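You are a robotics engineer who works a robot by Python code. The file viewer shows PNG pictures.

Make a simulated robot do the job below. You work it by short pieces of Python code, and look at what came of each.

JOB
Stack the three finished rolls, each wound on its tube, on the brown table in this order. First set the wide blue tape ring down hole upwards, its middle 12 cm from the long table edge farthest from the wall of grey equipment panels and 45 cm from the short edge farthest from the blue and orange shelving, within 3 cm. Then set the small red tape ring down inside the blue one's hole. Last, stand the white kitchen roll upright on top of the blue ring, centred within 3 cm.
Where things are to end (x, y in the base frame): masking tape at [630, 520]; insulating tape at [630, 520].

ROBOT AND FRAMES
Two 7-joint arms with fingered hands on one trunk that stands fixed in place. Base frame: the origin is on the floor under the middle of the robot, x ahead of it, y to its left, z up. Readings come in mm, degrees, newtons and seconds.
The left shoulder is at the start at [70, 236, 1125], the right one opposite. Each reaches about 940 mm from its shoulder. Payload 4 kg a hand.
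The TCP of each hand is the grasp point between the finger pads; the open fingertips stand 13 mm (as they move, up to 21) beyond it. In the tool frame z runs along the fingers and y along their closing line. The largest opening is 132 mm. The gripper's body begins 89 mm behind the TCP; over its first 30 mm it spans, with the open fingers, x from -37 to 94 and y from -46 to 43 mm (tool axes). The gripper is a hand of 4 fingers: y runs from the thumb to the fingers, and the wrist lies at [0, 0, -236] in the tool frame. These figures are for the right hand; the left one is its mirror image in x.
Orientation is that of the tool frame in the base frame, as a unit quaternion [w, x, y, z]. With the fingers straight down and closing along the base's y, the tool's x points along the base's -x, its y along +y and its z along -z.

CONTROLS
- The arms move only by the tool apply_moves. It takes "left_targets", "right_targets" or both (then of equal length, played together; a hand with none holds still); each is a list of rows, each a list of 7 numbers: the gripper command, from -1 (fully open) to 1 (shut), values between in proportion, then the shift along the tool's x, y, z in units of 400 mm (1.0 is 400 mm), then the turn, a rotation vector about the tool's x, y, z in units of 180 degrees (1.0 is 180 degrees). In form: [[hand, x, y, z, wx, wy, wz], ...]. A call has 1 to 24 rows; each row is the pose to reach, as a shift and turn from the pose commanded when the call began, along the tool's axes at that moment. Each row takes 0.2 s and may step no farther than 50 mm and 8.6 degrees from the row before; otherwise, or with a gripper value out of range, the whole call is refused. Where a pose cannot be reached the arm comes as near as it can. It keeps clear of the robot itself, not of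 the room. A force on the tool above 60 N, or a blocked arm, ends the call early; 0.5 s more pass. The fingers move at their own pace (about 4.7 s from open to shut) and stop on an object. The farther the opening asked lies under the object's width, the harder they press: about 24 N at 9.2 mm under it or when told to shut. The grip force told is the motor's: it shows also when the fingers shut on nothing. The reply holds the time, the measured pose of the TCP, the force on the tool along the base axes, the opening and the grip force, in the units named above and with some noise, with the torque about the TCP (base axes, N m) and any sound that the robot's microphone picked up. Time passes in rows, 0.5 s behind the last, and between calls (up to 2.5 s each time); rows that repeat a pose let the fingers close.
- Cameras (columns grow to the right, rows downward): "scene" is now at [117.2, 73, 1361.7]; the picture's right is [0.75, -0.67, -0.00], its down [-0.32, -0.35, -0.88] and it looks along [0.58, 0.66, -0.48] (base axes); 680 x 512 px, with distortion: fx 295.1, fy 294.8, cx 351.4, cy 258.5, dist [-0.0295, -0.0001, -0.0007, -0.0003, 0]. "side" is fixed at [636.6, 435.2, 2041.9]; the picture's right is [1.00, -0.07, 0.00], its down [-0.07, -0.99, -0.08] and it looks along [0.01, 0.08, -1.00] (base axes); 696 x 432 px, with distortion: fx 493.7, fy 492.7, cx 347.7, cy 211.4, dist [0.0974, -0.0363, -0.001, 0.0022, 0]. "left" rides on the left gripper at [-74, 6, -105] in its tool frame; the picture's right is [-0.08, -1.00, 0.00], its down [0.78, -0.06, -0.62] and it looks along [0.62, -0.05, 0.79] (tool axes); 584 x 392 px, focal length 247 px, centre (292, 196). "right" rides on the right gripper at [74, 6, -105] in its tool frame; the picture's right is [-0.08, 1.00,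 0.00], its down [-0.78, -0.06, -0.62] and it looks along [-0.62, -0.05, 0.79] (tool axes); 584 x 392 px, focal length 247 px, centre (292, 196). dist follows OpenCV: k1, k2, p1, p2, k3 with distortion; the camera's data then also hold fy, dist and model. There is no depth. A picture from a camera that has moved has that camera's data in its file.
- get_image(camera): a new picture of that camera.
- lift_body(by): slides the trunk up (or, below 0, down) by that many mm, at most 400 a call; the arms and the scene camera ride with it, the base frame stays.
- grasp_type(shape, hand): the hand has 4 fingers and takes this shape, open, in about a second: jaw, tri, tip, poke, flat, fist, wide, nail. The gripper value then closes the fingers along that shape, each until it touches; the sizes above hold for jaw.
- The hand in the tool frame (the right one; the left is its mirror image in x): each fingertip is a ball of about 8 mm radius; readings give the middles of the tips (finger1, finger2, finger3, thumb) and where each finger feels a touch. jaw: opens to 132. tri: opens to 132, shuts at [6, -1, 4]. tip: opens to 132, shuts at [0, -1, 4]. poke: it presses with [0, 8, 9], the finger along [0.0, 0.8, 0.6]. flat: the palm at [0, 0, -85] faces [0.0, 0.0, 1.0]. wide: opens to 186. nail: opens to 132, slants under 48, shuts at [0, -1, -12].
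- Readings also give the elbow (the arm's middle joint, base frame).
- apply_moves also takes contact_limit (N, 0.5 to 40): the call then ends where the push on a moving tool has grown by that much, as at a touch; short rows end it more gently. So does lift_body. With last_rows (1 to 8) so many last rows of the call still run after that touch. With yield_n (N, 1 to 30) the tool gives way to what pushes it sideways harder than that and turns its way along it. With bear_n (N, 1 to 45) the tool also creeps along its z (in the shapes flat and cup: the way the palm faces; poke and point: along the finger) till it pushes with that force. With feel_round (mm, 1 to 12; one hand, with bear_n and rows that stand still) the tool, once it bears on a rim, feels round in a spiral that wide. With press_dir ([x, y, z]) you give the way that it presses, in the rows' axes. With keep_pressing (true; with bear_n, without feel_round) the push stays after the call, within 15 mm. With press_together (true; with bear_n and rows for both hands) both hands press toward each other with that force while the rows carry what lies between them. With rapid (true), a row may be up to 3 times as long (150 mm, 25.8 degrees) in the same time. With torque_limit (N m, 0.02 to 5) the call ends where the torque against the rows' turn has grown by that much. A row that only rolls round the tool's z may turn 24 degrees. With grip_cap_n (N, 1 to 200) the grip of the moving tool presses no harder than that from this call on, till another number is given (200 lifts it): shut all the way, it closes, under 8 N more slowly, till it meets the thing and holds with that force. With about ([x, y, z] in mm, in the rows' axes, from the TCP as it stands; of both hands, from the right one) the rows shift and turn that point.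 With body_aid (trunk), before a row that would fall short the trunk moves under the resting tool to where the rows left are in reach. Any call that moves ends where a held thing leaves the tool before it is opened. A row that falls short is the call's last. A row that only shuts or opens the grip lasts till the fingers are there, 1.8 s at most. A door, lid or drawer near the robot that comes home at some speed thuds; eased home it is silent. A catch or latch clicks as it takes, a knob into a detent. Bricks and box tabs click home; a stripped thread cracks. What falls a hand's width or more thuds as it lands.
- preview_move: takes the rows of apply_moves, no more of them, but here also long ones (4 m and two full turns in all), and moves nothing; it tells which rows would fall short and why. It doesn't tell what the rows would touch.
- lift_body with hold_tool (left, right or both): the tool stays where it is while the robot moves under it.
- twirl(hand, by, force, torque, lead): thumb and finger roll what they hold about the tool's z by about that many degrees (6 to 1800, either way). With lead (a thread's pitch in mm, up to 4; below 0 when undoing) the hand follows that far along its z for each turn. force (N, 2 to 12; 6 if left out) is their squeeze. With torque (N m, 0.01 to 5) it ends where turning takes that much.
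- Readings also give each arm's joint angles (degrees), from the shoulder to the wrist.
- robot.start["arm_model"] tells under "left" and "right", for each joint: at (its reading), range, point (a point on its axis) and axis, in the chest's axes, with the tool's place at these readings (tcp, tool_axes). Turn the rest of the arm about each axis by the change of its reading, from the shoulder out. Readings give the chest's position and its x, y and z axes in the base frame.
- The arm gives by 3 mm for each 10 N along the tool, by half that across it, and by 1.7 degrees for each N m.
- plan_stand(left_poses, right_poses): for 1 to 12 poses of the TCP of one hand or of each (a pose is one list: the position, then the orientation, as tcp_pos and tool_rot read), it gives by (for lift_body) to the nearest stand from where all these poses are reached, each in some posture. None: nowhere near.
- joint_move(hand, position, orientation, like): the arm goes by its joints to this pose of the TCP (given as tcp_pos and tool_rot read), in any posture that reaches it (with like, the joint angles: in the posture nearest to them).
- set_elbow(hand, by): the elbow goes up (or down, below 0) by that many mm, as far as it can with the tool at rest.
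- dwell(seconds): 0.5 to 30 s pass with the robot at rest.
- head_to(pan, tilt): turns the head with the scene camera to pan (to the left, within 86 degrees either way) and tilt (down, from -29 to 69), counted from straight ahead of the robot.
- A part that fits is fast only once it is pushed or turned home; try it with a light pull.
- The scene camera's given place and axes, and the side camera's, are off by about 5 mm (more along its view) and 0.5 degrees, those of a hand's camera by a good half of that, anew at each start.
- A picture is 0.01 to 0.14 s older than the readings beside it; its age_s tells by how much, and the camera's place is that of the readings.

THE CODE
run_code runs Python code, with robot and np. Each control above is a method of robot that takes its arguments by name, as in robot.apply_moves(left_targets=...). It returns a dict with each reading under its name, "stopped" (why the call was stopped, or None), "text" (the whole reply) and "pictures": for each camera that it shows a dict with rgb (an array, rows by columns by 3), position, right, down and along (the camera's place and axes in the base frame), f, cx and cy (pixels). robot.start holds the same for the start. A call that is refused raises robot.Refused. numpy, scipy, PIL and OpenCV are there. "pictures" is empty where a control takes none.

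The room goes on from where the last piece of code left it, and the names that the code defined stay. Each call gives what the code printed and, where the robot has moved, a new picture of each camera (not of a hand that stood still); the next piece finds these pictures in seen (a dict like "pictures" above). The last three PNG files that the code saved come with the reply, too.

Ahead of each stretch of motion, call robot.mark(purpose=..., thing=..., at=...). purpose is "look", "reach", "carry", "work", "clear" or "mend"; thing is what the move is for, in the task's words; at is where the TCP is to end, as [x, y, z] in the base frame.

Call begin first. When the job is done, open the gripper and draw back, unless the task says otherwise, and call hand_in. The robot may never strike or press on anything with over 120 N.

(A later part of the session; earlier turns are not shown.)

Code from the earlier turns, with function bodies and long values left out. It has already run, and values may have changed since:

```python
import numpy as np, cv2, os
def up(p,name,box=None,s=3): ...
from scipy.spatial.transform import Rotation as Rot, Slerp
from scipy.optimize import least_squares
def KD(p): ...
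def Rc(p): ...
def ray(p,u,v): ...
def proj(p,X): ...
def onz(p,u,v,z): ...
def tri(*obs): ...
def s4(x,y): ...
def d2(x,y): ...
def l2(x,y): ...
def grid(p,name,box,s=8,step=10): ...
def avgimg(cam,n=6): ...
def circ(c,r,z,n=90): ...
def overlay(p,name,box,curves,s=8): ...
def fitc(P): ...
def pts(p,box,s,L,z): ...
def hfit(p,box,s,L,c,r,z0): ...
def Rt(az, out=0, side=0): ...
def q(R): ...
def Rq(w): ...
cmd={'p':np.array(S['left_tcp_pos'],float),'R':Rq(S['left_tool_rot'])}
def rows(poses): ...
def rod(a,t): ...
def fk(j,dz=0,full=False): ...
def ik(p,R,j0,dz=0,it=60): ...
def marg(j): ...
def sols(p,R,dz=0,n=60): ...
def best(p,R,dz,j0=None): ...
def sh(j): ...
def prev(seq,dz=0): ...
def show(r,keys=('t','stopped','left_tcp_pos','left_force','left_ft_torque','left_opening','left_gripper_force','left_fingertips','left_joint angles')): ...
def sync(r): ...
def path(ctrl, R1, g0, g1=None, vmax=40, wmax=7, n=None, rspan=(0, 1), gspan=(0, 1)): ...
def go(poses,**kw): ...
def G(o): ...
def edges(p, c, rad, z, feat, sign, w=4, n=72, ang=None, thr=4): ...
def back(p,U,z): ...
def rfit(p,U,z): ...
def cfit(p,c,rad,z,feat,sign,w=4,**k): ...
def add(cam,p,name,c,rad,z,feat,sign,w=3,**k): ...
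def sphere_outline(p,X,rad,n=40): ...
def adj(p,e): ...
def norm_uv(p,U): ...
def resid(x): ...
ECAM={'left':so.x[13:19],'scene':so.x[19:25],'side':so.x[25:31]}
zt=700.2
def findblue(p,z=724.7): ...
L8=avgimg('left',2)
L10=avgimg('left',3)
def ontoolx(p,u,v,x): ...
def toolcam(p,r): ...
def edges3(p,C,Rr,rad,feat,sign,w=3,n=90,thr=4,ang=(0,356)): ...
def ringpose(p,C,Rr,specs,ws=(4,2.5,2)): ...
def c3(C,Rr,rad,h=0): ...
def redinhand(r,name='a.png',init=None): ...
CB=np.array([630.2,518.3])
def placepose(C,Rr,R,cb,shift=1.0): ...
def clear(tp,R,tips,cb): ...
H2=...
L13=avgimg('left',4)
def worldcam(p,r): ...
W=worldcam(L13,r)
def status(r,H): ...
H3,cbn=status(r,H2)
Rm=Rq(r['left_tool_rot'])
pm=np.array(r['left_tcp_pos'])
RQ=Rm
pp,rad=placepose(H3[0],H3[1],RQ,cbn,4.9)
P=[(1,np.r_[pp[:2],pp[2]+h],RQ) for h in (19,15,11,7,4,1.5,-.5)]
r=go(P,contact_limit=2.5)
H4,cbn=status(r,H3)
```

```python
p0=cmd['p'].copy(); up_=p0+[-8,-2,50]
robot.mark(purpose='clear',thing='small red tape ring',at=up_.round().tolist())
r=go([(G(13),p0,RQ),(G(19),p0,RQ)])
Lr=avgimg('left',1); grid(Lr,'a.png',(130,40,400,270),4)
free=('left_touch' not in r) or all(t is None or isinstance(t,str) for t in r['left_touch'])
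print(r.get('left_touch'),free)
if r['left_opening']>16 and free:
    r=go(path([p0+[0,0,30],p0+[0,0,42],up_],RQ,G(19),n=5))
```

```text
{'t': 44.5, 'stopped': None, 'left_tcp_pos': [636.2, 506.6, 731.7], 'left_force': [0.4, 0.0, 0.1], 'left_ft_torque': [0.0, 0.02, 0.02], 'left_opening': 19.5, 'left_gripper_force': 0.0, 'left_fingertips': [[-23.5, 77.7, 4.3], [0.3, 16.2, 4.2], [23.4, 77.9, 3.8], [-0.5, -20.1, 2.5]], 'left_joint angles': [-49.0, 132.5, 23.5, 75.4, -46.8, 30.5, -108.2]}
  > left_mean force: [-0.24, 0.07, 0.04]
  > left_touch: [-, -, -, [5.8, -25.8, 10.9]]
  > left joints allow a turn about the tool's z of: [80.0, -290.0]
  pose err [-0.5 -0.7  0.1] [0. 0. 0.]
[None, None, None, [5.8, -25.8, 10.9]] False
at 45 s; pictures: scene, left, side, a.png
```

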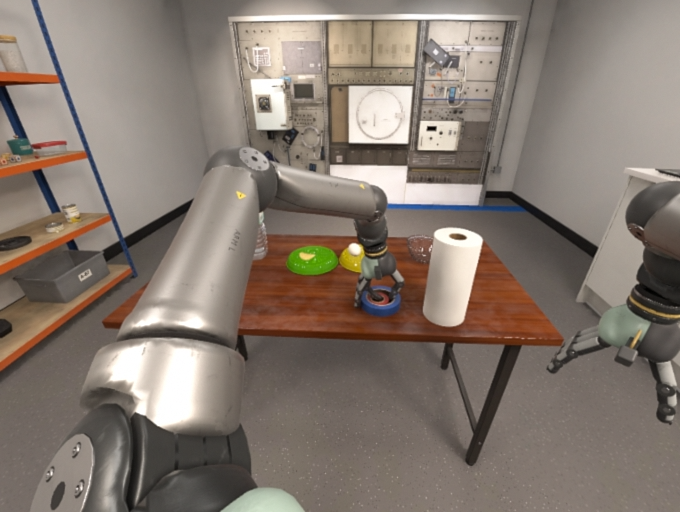

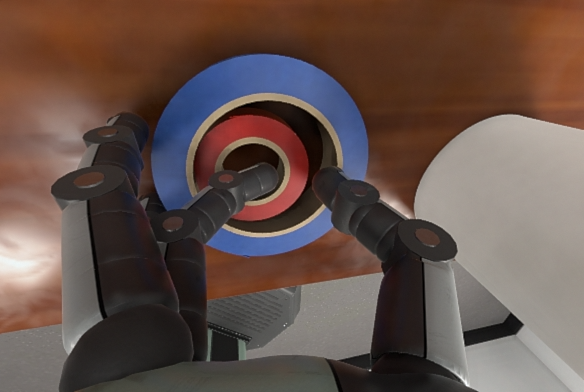

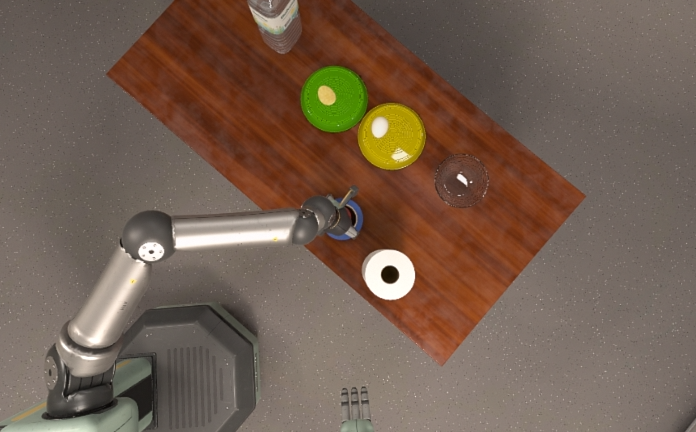

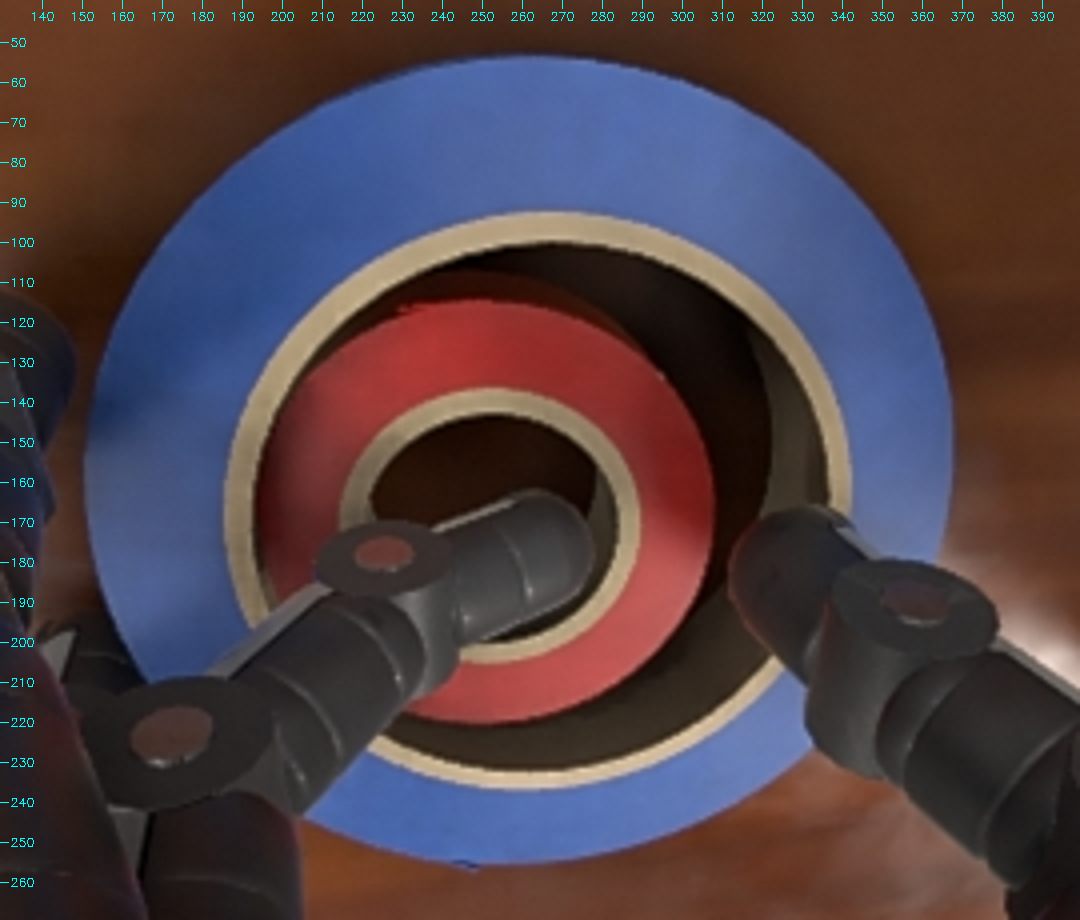

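```python
Rm=Rq(r['left_tool_rot']);pm=np.array(r['left_tcp_pos'])
W=worldcam(avgimg('left',3),r)
c,rad,_=fitc(pts(W,(130,40),4,[(340,510),(495,387),(641,520),(495,663)],720)); print(c,rad)
C,Rr,n,m=ringpose(W,np.r_[c,720],Rot.identity(),[(20.2,(0,1,0),-1,6),(17.0,(1,1,1),1,15)]); print('red',C.round(1),Rr.apply([0,0,1]).round(3),n)
print('blue',cfit(W,cbn+[1.5,-1.5],56.3,725,(-1,0,1),-1,w=6)[1:])
# kitchen roll: bottom edge in the hand pictures
for p in (W,L10,L8,L13):
    print(cfit(p,[730,372],56,700.5,(0,1,1),-1,w=6,ang=(55,175),thr=15)[1:])
ck=np.array([729.5,372.5])
side_lines=[np.c_[np.full(30,ck[0]+56*np.cos(t)),np.full(30,ck[1]+56*np.sin(t)),np.linspace(700,930,30)] for t in np.radians([35,183])]
overlay(W,'a.png',(292,0,584,392),[circ(ck,56,700.5)]+side_lines,3)
def handspheres(o):
    h=o/2+9;S_=[]
    for x in (-23,0,23): S_+=[([x,h if x==0 else 98,0],10),([x,70,-45],13)]
    S_+=[([0,-h,4],10),([0,-h-6,-16],11),([0,-50-.15*o,-45],14),([0,0,-110],48),([-80,6,-105],18),([0,0,-170],40),([0,0,-236],48)]
    return S_
def cyl_d(X,c,rad,z1): return np.hypot(max(np.linalg.norm(X[:2]-c)-rad,0),max(X[2]-z1,0))
RK=Rt(-5,70)
gk=np.r_[ck,868]-RK.apply([0,-.7,3]); fw=np.array([np.cos(np.radians(-5)),np.sin(np.radians(-5)),0])
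pre=gk-92*fw+[0,0,12]; print(gk,pre)
p0=cmd['p'].copy()
P=path([p0+[0,0,75],p0+[-25,0,110],pre+[-70,30,10],pre+[-40,3,8],pre],RK,G(19),n=22,rspan=(.12,.9))
P=[(G(min(132,19+max(0,i-2)*6.3)),p,R) for i,(g,p,R) in enumerate(P)]
for g,p,R in P: print(round((1-g)*66),p.round(),round(min(cyl_d(p+R.apply(x),ck,56,930)-rad for x,rad in handspheres((1-g)*66))),round(min(cyl_d(p+R.apply(x),CB,56.3,724.5)-rad for x,rad in handspheres((1-g)*66))))
print(prev(P)); print(prev(P[::3]+[(-1,gk,RK),(-1,gk+[0,0,45],RK),(-1,[628,518,915],Rt(5,70)),(-1,[628,518,893],Rt(5,70)),(-1,[500,505,920],Rt(5,70))]))
```

```text
[624.8 522.4] 20.4
red [624.8 522.5 720.4] [0.002 0.004 1.   ] 138
blue (array([630.5, 516.9]), np.float64(56.4), np.float64(0.09))
(array([729.6, 372.2]), np.float64(55.2), np.float64(0.08))
(array([728.3, 367.9]), np.float64(59.1), np.float64(0.19))
(array([731.4, 372.9]), np.float64(54.7), np.float64(0.06))
(array([730.2, 373.2]), np.float64(54.9), np.float64(0.08))
[726.7526586  373.44303511 869.02606043] [635.10274638 381.46136345 881.02606043]
19 [637. 507. 733.] 50 -5
19 [637. 507. 739.] 50 1
19 [636. 507. 747.] 51 9
25 [635. 507. 758.] 50 20
32 [633. 506. 771.] 50 28
38 [630. 504. 785.] 51 35
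44 [626. 500. 798.] 53 43
50 [622. 495. 811.] 56 51
57 [617. 488. 822.] 60 59
63 [611. 480. 833.] 58 67
69 [607. 471. 843.] 56 75
76 [602. 461. 852.] 56 84
82 [599. 449. 860.] 57 92
88 [596. 437. 868.] 59 100
95 [595. 425. 874.] 62 109
101 [596. 412. 880.] 65 117
107 [601. 399. 883.] 66 123
114 [610. 390. 884.] 65 128
120 [620. 384. 884.] 60 128
126 [628. 382. 882.] 55 126
132 [633. 382. 881.] 53 125
132 [635. 381. 881.] 52 125
every row is in reach
every row is in reach
at 45 s; pictures: scene, side, a.png
```

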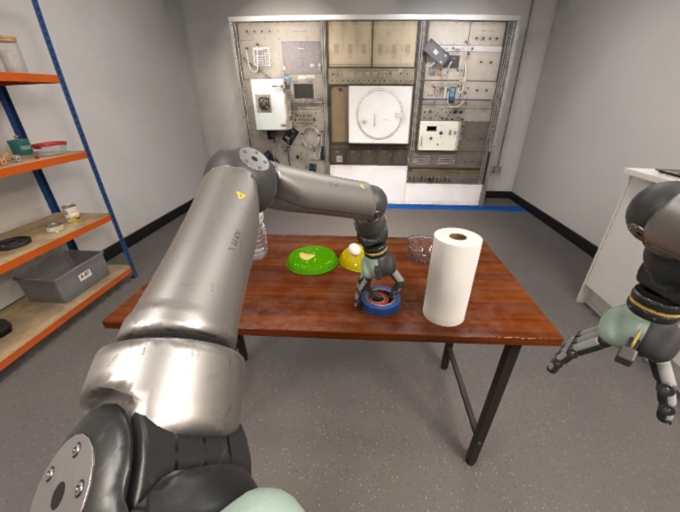

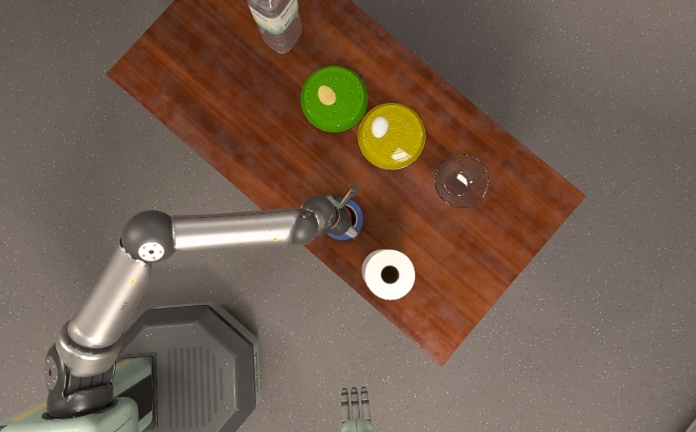

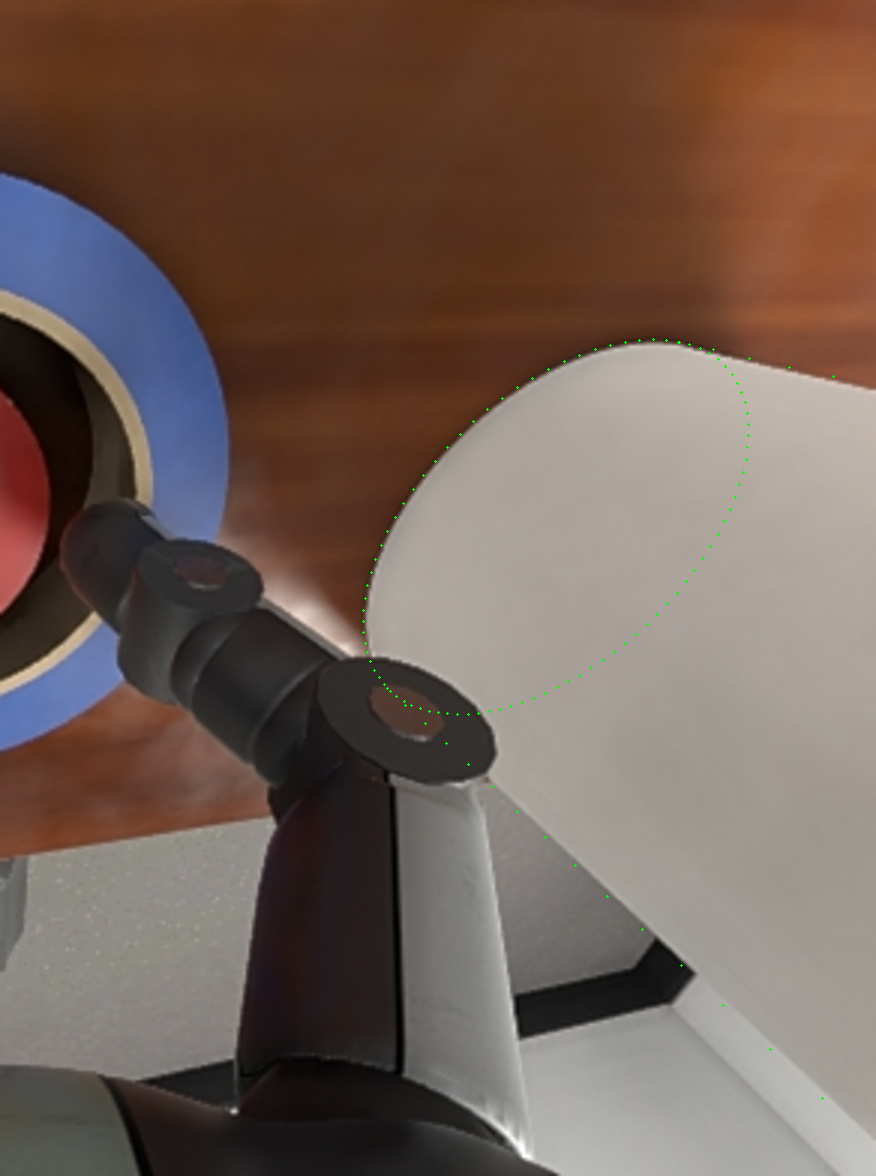

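```python
robot.mark(purpose='reach',thing='white kitchen roll',at=gk.round().tolist())
r=go(P)
if not r['stopped']:
    r=robot.grasp_type(shape='jaw',hand='left'); show(r)
W=worldcam(avgimg('left',3),r)
overlay(W,'a.png',(0,0,584,392),[circ(ck,55,930),circ(ck,20.5,930),circ(ck,55,700.5),circ([630.5,517],56.3,724.7)],2)
```

```text
{'t': 49.4, 'stopped': None, 'left_tcp_pos': [635.9, 380.9, 880.5], 'left_force': [0.4, 0.1, 0.2], 'left_ft_torque': [0.02, 0.03, -0.03], 'left_opening': 100.8, 'left_gripper_force': 0.1, 'left_fingertips': [[-23.1, 102.0, -12.6], [0.0, 61.5, 6.1], [22.3, 101.5, -11.0], [0.0, -61.9, 3.9]], 'left_joint angles': [22.8, 84.6, -14.5, 124.9, -33.3, -29.3, -167.7]}
  > left joints allow a turn about the tool's z of: [0.0, -360.0]
  pose err [ 0.8 -0.6 -0.5] [ 0.19  0.22 -0.06]
{'t': 50.4, 'stopped': None, 'left_tcp_pos': [636.4, 380.9, 880.2], 'left_force': [0.6, 0.5, -0.8], 'left_ft_torque': [-0.01, -0.01, 0.02], 'left_opening': 131.4, 'left_gripper_force': 0.0, 'left_fingertips': [[-23.5, 75.1, 4.9], [-0.2, 74.3, 3.9], [23.3, 73.3, 7.2], [0.1, -75.9, 2.6]], 'left_joint angles': [22.9, 84.4, -14.6, 124.8, -33.4, -29.3, -167.8]}
  pose err [ 1.3 -0.6 -0.8] [ 0.19  0.22 -0.06]
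at 50 s; pictures: scene, left, side, a.png
```

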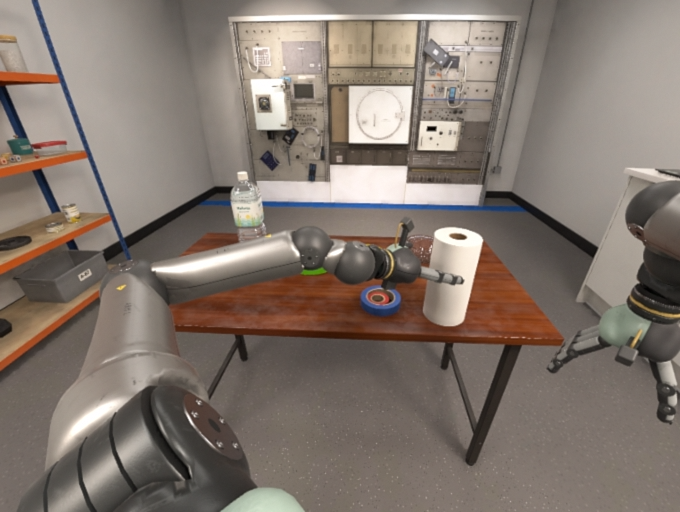

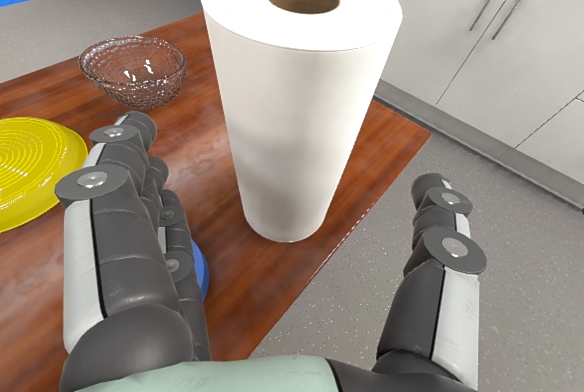

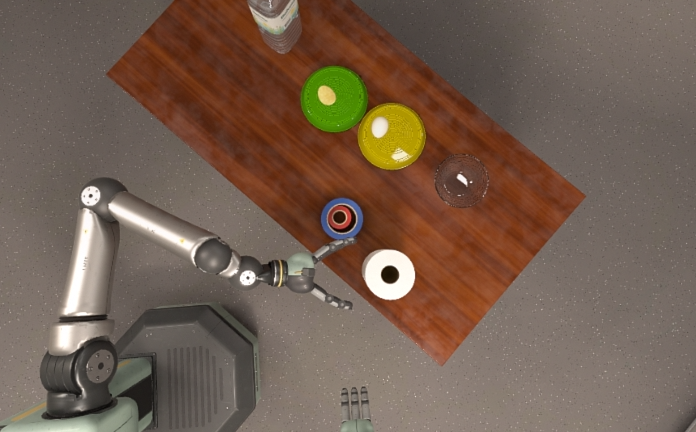

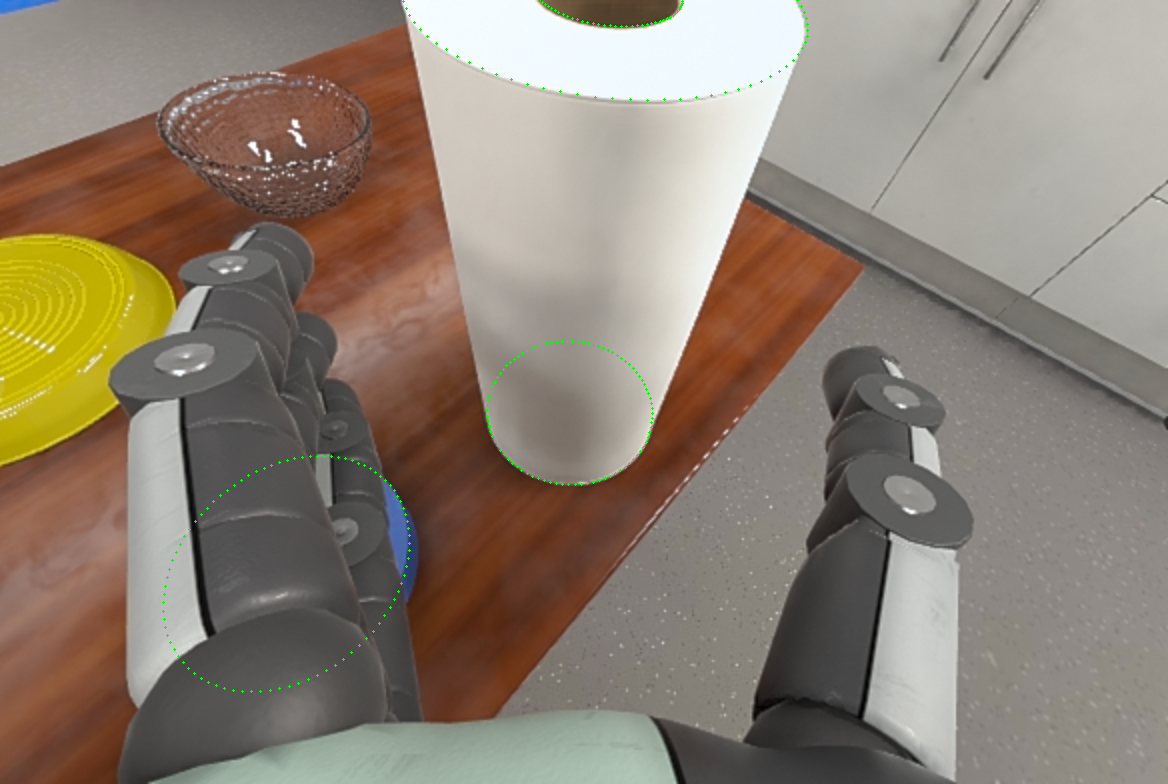

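```python
SD=adj(avgimg('side',5),ECAM['side']); SC=adj(avgimg('scene',5),ECAM['scene'])
print('blue side',cfit(SD,[631,517],41.2,724.7,(-1,0,1),1,w=2)[1:],'scene',cfit(SC,[631,517],41.2,724.7,(-1,0,1),1,w=2)[1:])
print('roll side',cfit(SD,ck,20.5,930,(1,1,1),1,w=2)[1:],'scene',cfit(SC,ck,20.5,930,(1,1,1),1,w=2)[1:],'hand',cfit(W,ck,20.5,930,(1,1,1),1,w=3)[1:])
cmd['p']=(cmd['p']+2*np.array(r['left_tcp_pos']))/3
j0=np.array(r['left_joint angles'])
for a1,a2 in ((-5,5),(0,12),(3,18),(8,22),(12,28)):
    R1=Rt(a1,70);R2=Rt(a2,70);g1=np.r_[ck,868]-R1.apply([0,-.7,3]);g2=np.array([630.5,517,892.5])-R2.apply([0,-.7,3])
    seq=[(-1,(cmd['p']+g1)/2,R1),(-1,g1,R1),(-1,g1+[0,0,45],R1),(-1,(g1+g2)/2+[0,0,35],Rt((a1+a2)/2,70)),(-1,g2+[0,0,15],R2),(-1,g2,R2),(-1,g2-R2.apply([0,0,130]),R2)]
    print(a1,a2,prev(seq)); j=j0
    for g,p,R in seq: j,e=ik(p,R,j,-148); print('    ',j.round(),round(e,1))
```

```text
blue side (array([631.4, 516.9]), np.float64(41.3), np.float64(0.27)) scene (array([631.6, 517.3]), np.float64(40.5), np.float64(0.18))
roll side (array([729.6, 372. ]), np.float64(20.1), np.float64(0.07)) scene (array([727.7, 371.9]), np.float64(19.3), np.float64(0.35)) hand (array([727.6, 373.2]), np.float64(20.1), np.float64(0.08))
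-5 5 every row is in reach
     [  45.   77.  -36.  116.  -33.  -30. -172.] 6.7
     [  69.   73.  -64.  108.  -28.  -28. -172.] 8.1
     [  75.   72.  -61.  107.  -37.  -27. -170.] 0.0
     [  72.   84.  -61.  112.  -35.  -25. -167.] 0.0
     [  69.   96.  -62.  115.  -29.  -21. -166.] 0.0
     [  68.   97.  -64.  116.  -25.  -21. -167.] 0.0
     [  72.  119.  -63.  134.  -27.  -15. -159.] 0.0
0 12 every row is in reach
     [  40.   71.  -27.  117.  -39.  -39. -172.] 1.0
     [  62.   70.  -54.  109.  -32.  -36. -172.] 2.9
     [  67.   69.  -51.  108.  -42.  -36. -168.] 0.0
     [  63.   81.  -49.  114.  -41.  -34. -163.] 0.0
     [  59.   94.  -51.  118.  -33.  -31. -160.] 0.0
     [  57.   95.  -53.  118.  -30.  -32. -161.] 0.0
     [  62.  117.  -52.  138.  -33.  -27. -147.] 0.0
3 18 every row is in reach
     [  37.   67.  -22.  118.  -43.  -44. -172.] 0.1
     [  58.   67.  -48.  109.  -35.  -41. -172.] 1.0
     [  63.   66.  -45.  109.  -46.  -41. -167.] 0.0
     [  59.   77.  -43.  115.  -46.  -41. -160.] 0.0
     [  54.   90.  -43.  119.  -41.  -40. -154.] 0.0
     [  52.   91.  -45.  119.  -37.  -41. -156.] 0.0
     [  57.  109.  -41.  141.  -50.  -36. -133.] 0.0
8 22 every row is in reach
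     [  38.   62.  -20.  118.  -48.  -53. -170.] 0.0
     [  52.   62.  -40.  110.  -39.  -50. -172.] 0.0
     [  58.   60.  -36.  109.  -52.  -50. -166.] 0.0
     [  53.   71.  -32.  115.  -54.  -49. -157.] 0.0
     [  45.   86.  -31.  119.  -49.  -46. -150.] 0.0
     [  43.   87.  -33.  119.  -44.  -47. -152.] 0.0
     [  47.  100.  -25.  142.  -68.  -42. -121.] 0.0
12 28 left hand would fall short: row 7 (row 7: joint 3, 5 at its end (1 is at the shoulder); short by 7.0 mm and 0.0 degrees; another posture of the arm reaches the last pose; with body_aid the robot looks for a place from which the rows are in reach)
     [  40.   59.  -22.  118.  -52.  -59. -166.] 0.0
     [  50.   58.  -36.  110.  -42.  -57. -172.] 0.0
     [  55.   55.  -31.  108.  -56.  -57. -166.] 0.0
     [  50.   64.  -25.  114.  -65.  -58. -154.] 0.0
     [  42.   76.  -20.  118.  -64.  -57. -145.] 0.0
     [  39.   77.  -21.  118.  -59.  -57. -147.] 0.0
     [ 140.   80. -114.  142.  -84.  -45.  -96.] 73.3
at 50 s; pictures: scene, side
```

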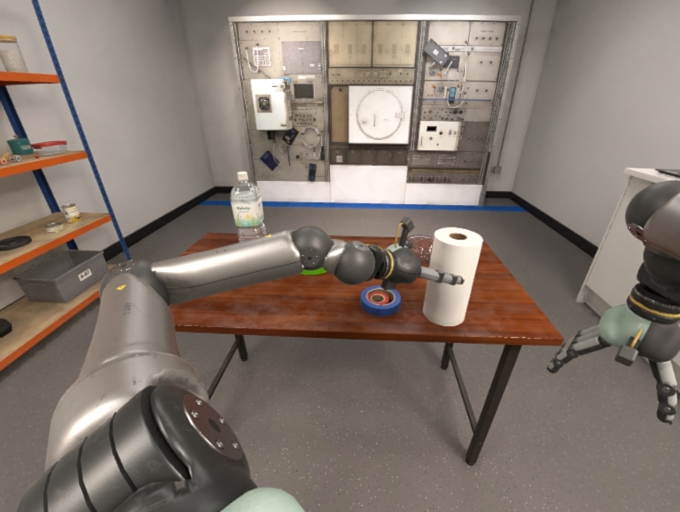

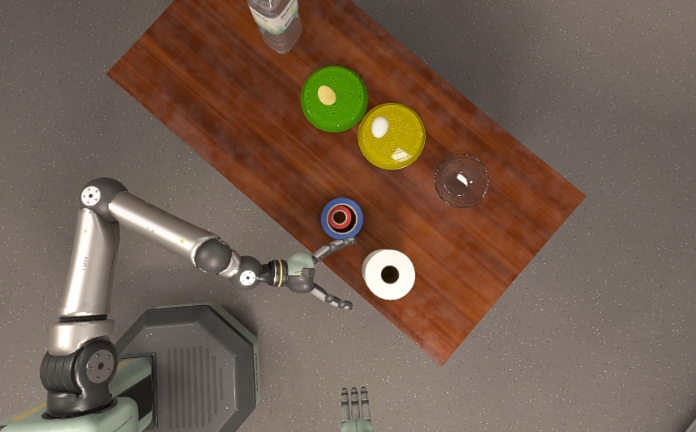

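```python
ck=np.array([729.3,372.7]); RK=Rt(0,68)
gk=np.r_[ck,868]-RK.apply([0,-.5,3])
P=path([gk],RK,-1,n=9,rspan=(0,.7))
t=prev(P);print(t)
if t.startswith('every'): r=go(P,contact_limit=2.5)
W=worldcam(avgimg('left',3),r)
print(cfit(W,ck,20.2,930,(1,1,1),1,w=6)[1:])
overlay(W,'a.png',(0,0,584,392),[circ(ck,55,930),circ(ck,20.2,930),circ(ck,55,700.5)],2)
```

```text
every row is in reach
{'t': 54.7, 'stopped': None, 'left_tcp_pos': [726.4, 373.7, 867.3], 'left_force': [-0.3, -0.1, -0.7], 'left_ft_torque': [0.01, 0.02, -0.02], 'left_opening': 131.4, 'left_gripper_force': 0.0, 'left_fingertips': [[-22.4, 74.6, 6.0], [-0.2, 74.3, 3.9], [22.7, 73.3, 6.7], [0.8, -75.2, 4.4]], 'left_joint angles': [56.6, 67.3, -44.1, 108.8, -40.0, -37.5, -172.3]}
  > left joints allow a turn about the tool's z of: [0.0, -360.0]
  pose err [-0.1  0.5 -1.8] [ 0.38  0.17 -0.16]
(array([729.7, 373.4]), np.float64(19.8), np.float64(0.08))
at 55 s; pictures: scene, left, side, a.png
```

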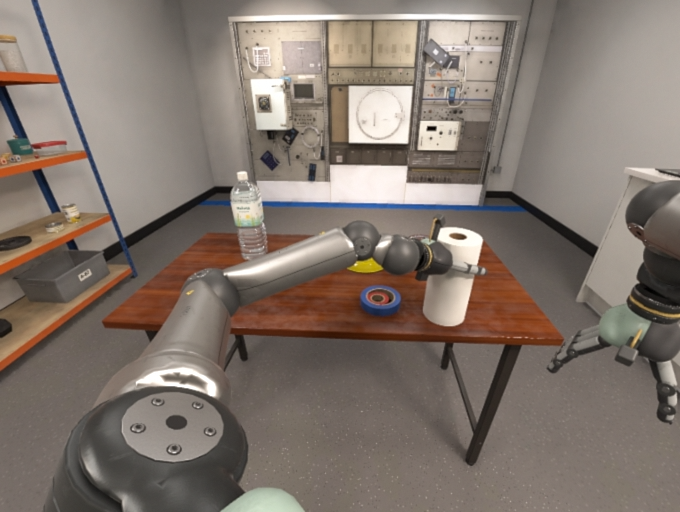

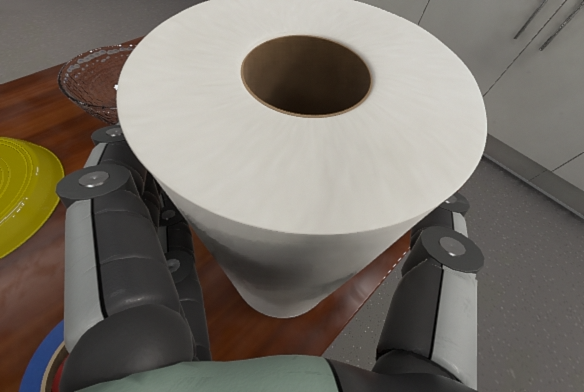

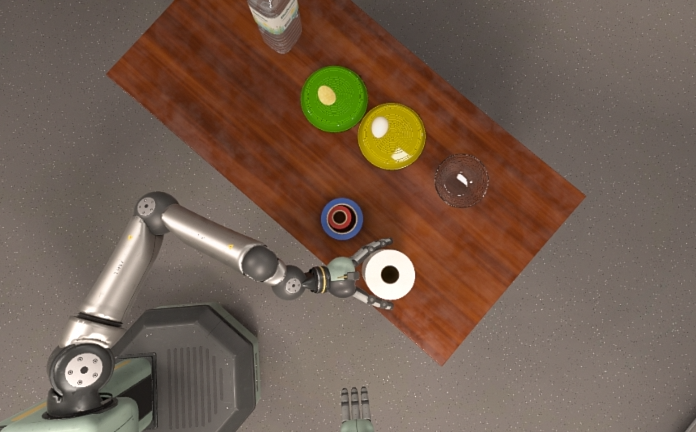

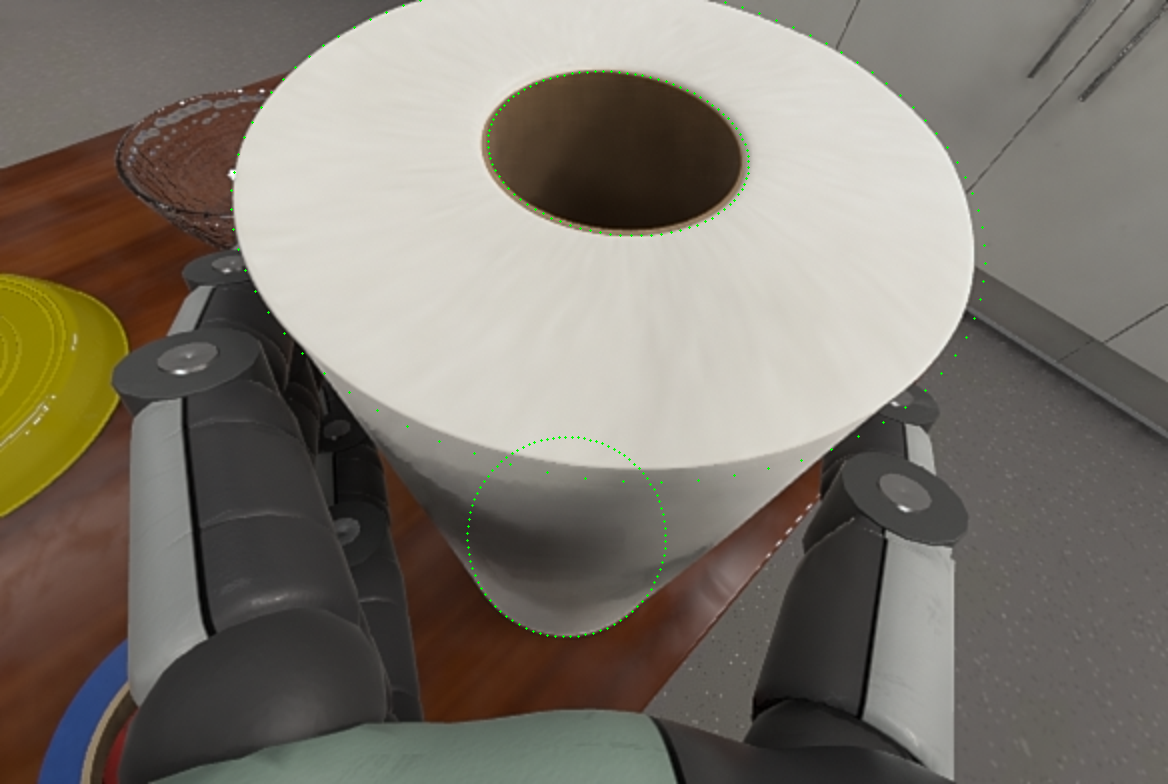

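```python
KS=[(19.9,(1,1,1),1,15),(55,(0,1,1),-1,12)]
def rollinhand(r,init=None,name='a.png'):
    p=toolcam(avgimg('left',3),r);Rm=Rq(r['left_tool_rot']);pm=np.array(r['left_tcp_pos'])
    C,Rr=init if init else (Rm.inv().apply(np.r_[730.5,373.4,929.3]-pm),Rm.inv())
    C,Rr,n,m=ringpose(p,C,Rr,KS,ws=(10,4,2.5))
    nw=Rm.apply(Rr.apply([0,0,1]));top=pm+Rm.apply(C)
    print('roll top in tool',C.round(1),n,round(m,2),'world top',top.round(1),'normal',nw.round(3))
    U=edges3(p,C+Rr.apply([0,0,-229]),Rr,55,(-1,1,1),-1,w=8,thr=5,ang=(125,235),n=30)
    if len(U)>8:
        Wc=worldcam(p,r);X=back(Wc,U,top[2]-229);so=least_squares(lambda c:np.linalg.norm(X[:,:2]-c,axis=1)-55,top[:2],loss='cauchy',f_scale=.5);print('bottom centre',so.x.round(1),len(U),np.median(abs(so.fun)).round(2))
    overlay(p,name,(0,0,584,392),[c3(C,Rr,19.9),c3(C,Rr,55),c3(C,Rr,55,-229)],2)
    return C,Rr
K0=rollinhand(r,name=None)
r=go([(G(80),cmd['p'],RK)],grip_cap_n=14)
K1=rollinhand(r,K0)
```

```text
roll top in tool [-59.1   0.1 -19.6] 128 0.13 world top [730.6 373.3 929.4] normal [-0.001  0.004  1.   ]
bottom centre [729.2 372.8] 30 0.1
{'t': 56.2, 'stopped': None, 'left_tcp_pos': [726.7, 373.6, 867.6], 'left_force': [0.5, 0.2, 0.2], 'left_ft_torque': [0.0, 0.02, 0.02], 'left_opening': 100.5, 'left_gripper_force': 13.4, 'left_fingertips': [[-23.5, 55.7, 6.0], [-0.4, 55.6, 5.3], [23.7, 57.2, 4.3], [0.3, -61.6, 5.2]], 'left_joint angles': [56.6, 67.3, -44.0, 108.7, -39.9, -37.4, -172.4]}
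  > left_mean force: [-0.27, 0.19, 0.02]
  > left_touch: [[-22.9, 49.0, 4.5], [0.2, 49.9, 4.3], [23.6, 51.2, 5.0], [0.0, -54.3, 5.8]]
  > left joints allow a turn about the tool's z of: [0.0, -360.0]
  pose err [ 0.2  0.4 -1.5] [ 0.38  0.02 -0.16]
roll top in tool [-57.8  -1.6 -18.4] 83 0.16 world top [731.3 371.6 928.1] normal [-0.02  -0.007  1.   ]
bottom centre [729.4 371.2] 28 0.24
at 56 s; pictures: scene, left, side, a.png
```

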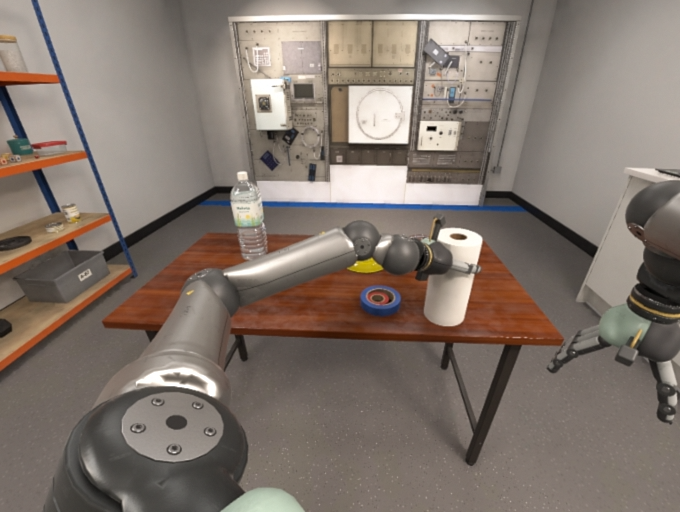

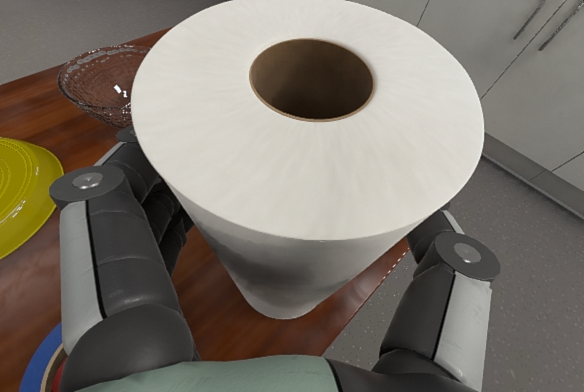

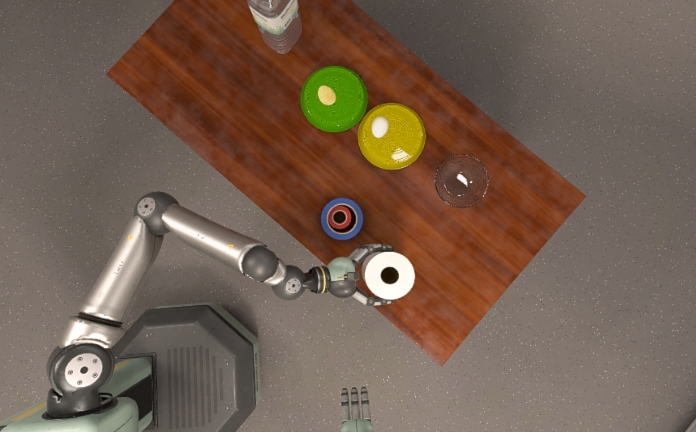

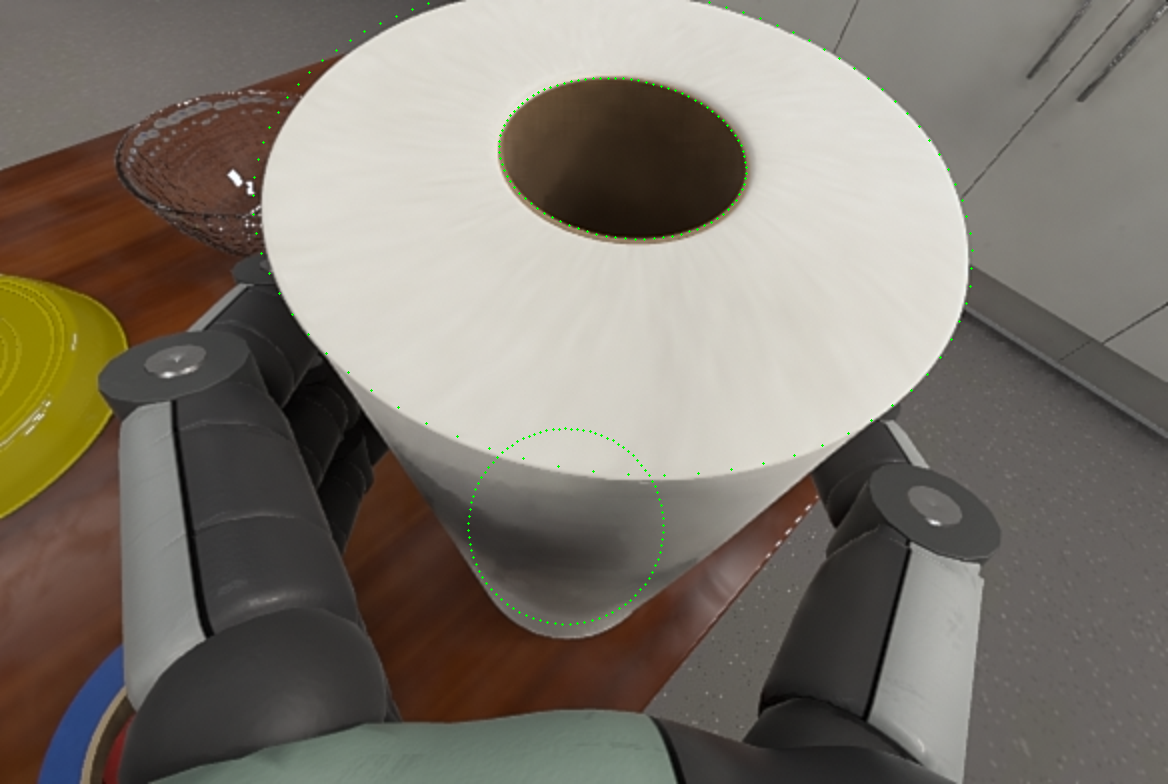

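```python
cmd['p']=np.array([726.55,373.65,867.45]); cmd['R']=Rq(r['left_tool_rot']); RK=cmd['R']
off_k=RK.inv().apply(np.array([729.5,371.3,zt])-cmd['p'])
RK2=Rot.from_euler('z',10,degrees=True)*RK
CB=np.array([631,517.])
pk=np.r_[CB,zt+24.3]-RK2.apply(off_k); print(pk)
robot.mark(purpose='carry',thing='white kitchen roll',at=pk.round().tolist())
p0=cmd['p'].copy()
P=path([p0+[0,0,55],p0+[-5,8,65],pk+[8,-12,35],pk+[0,0,35],pk+[0,0,12]],RK2,G(80),n=14)
t=prev(P);print(t,[p[1].round().tolist() for p in P])
if t.startswith('every'): r=go(P)
K2=rollinhand(r,K0)
```

```text
[627.68674391 518.8020361  891.75      ]
every row is in reach [[727.0, 374.0, 871.0], [726.0, 374.0, 882.0], [724.0, 378.0, 898.0], [716.0, 389.0, 912.0], [706.0, 404.0, 919.0], [695.0, 420.0, 923.0], [684.0, 436.0, 925.0], [673.0, 452.0, 926.0], [662.0, 469.0, 925.0], [651.0, 485.0, 924.0], [640.0, 501.0, 922.0], [631.0, 514.0, 917.0], [628.0, 519.0, 908.0], [628.0, 519.0, 904.0]]
{'t': 60.1, 'stopped': None, 'left_tcp_pos': [627.6, 516.2, 905.1], 'left_force': [-0.4, 0.4, -1.6], 'left_ft_torque': [0.0, -0.01, 0.0], 'left_opening': 88.3, 'left_gripper_force': 14.1, 'left_fingertips': [[-23.1, 51.0, 5.1], [-0.3, 51.0, 5.2], [22.3, 52.3, 5.0], [0.4, -57.0, 3.9]], 'left_joint angles': [51.8, 94.9, -42.4, 117.2, -36.4, -27.4, -159.2]}
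  > left_touch: [[-23.2, 43.8, 4.5], [0.4, 45.6, 3.8], [23.1, 46.8, 4.4], [-0.1, -50.2, 5.3]]
  > left joints allow a turn about the tool's z of: [10.0, -330.0]
  pose err [-0.1 -2.6  1.4] [-0.36  0.19  0.15]
roll top in tool [-57.5  -0.1 -18.3] 41 0.25 world top [632.4 516.9 965.3] normal [-0.029 -0.03   0.999]
bottom centre [629.5 515.9] 11 0.12
at 60 s; pictures: scene, left, side, a.png
```

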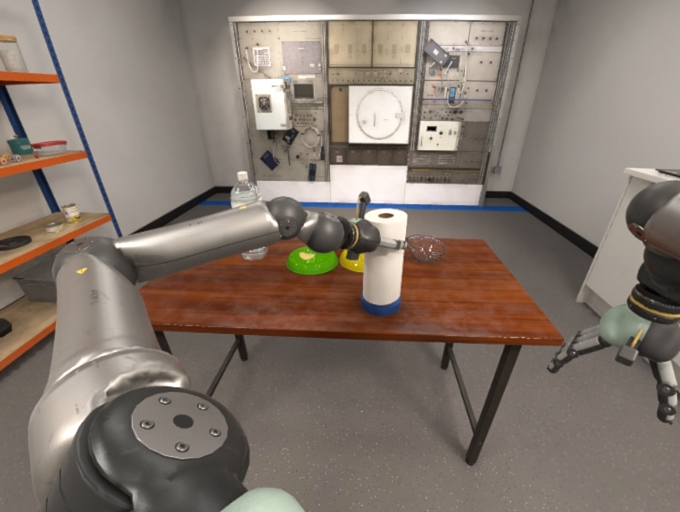

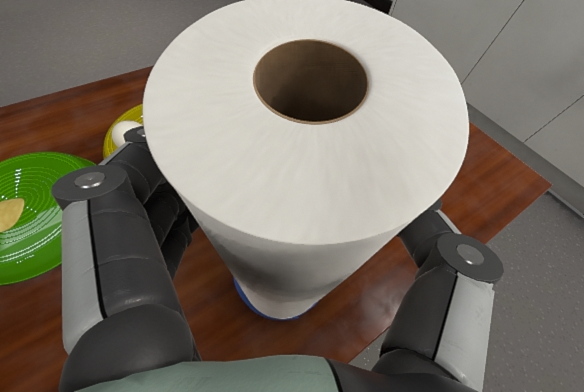

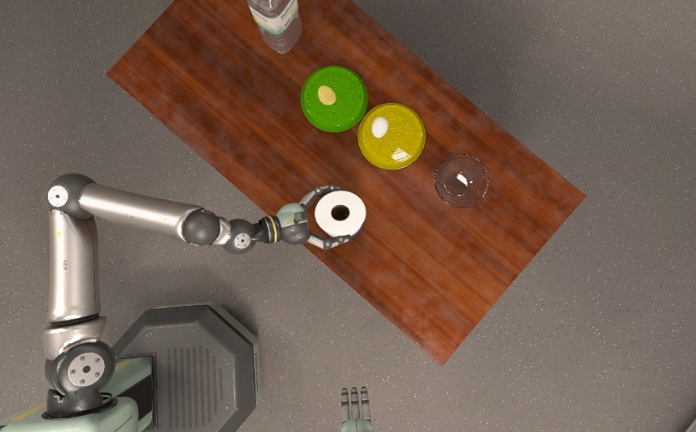

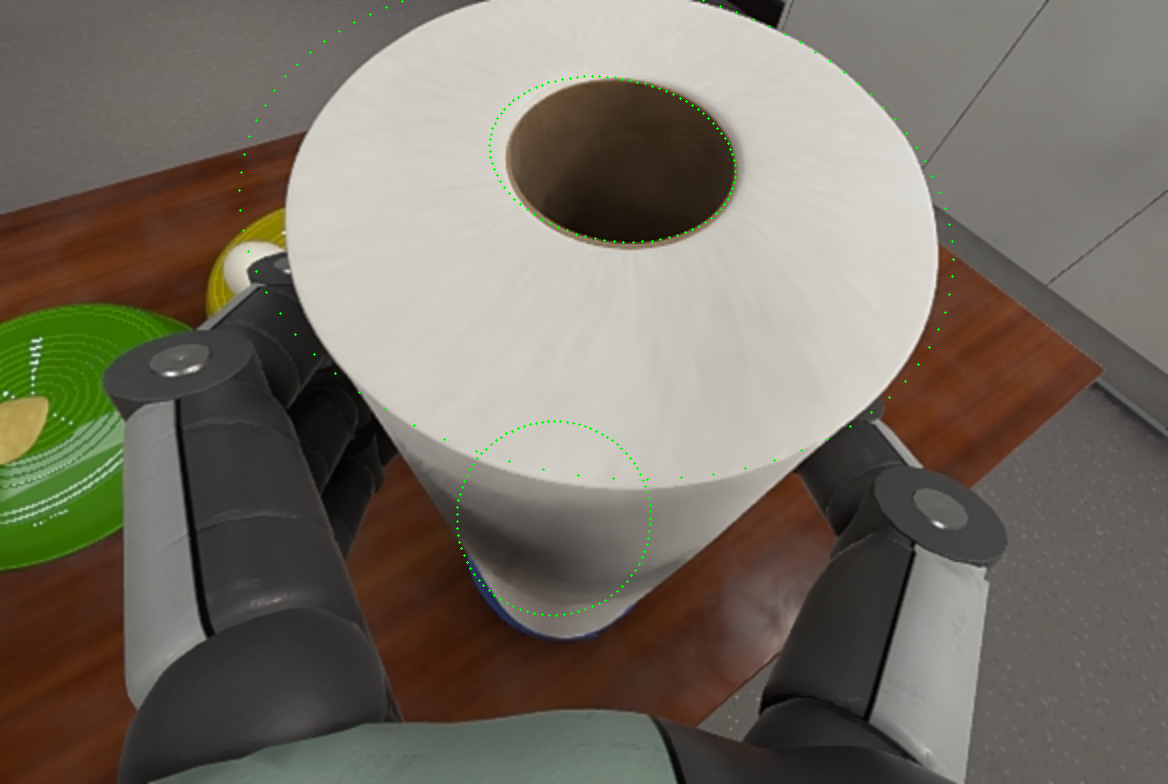

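```python
p0=cmd['p'].copy()
P=[(G(80),p0+d,RK2) for d in ([.4,.9,-3.5],[.8,1.8,-7.5],[.8,2,-10.5],[.8,2,-12.5],[.8,2,-14],[.8,2,-15.5])]
r=go(P,contact_limit=3,grip_cap_n=8)
SC=adj(avgimg('scene',4),ECAM['scene'])
overlay(SC,'a.png',(335,195,435,325),[circ(CB,56.3,724.5),circ(CB,56.3,700.2),circ(CB,55,953.5)],7)
```

```text
{'t': 61.9, 'stopped': "stopped in row 6 (left hand): the force on the tool changed by as much as was asked; the commanded pose now lies on the row's line, as far along as the tool got", 'left_tcp_pos': [628.5, 519.2, 893.9], 'left_force': [-0.4, 0.4, 0.2], 'left_ft_torque': [0.06, 0.04, 0.01], 'left_opening': 90.0, 'left_gripper_force': 8.4, 'left_fingertips': [[-23.1, 51.0, 5.1], [-0.4, 51.8, 5.6], [24.0, 53.2, 4.8], [0.1, -59.4, 3.8]], 'left_joint angles': [50.4, 95.4, -44.0, 117.1, -33.1, -27.7, -160.4]}
  > left_touch: [[-23.2, 45.5, 4.9], [0.6, 46.7, 4.0], [23.0, 46.9, 3.7], [0.3, -51.9, 4.9]]
  > left joints allow a turn about the tool's z of: [10.0, -330.0]
  > stopped in row 6 (left hand): the force on the tool changed by as much as was asked; the commanded pose now lies on the row's line, as far along as the tool got
  pose err [ 0.  -1.6  5.6] [-0.25  0.1   0.21]
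at 62 s; pictures: scene, left, side, a.png
```

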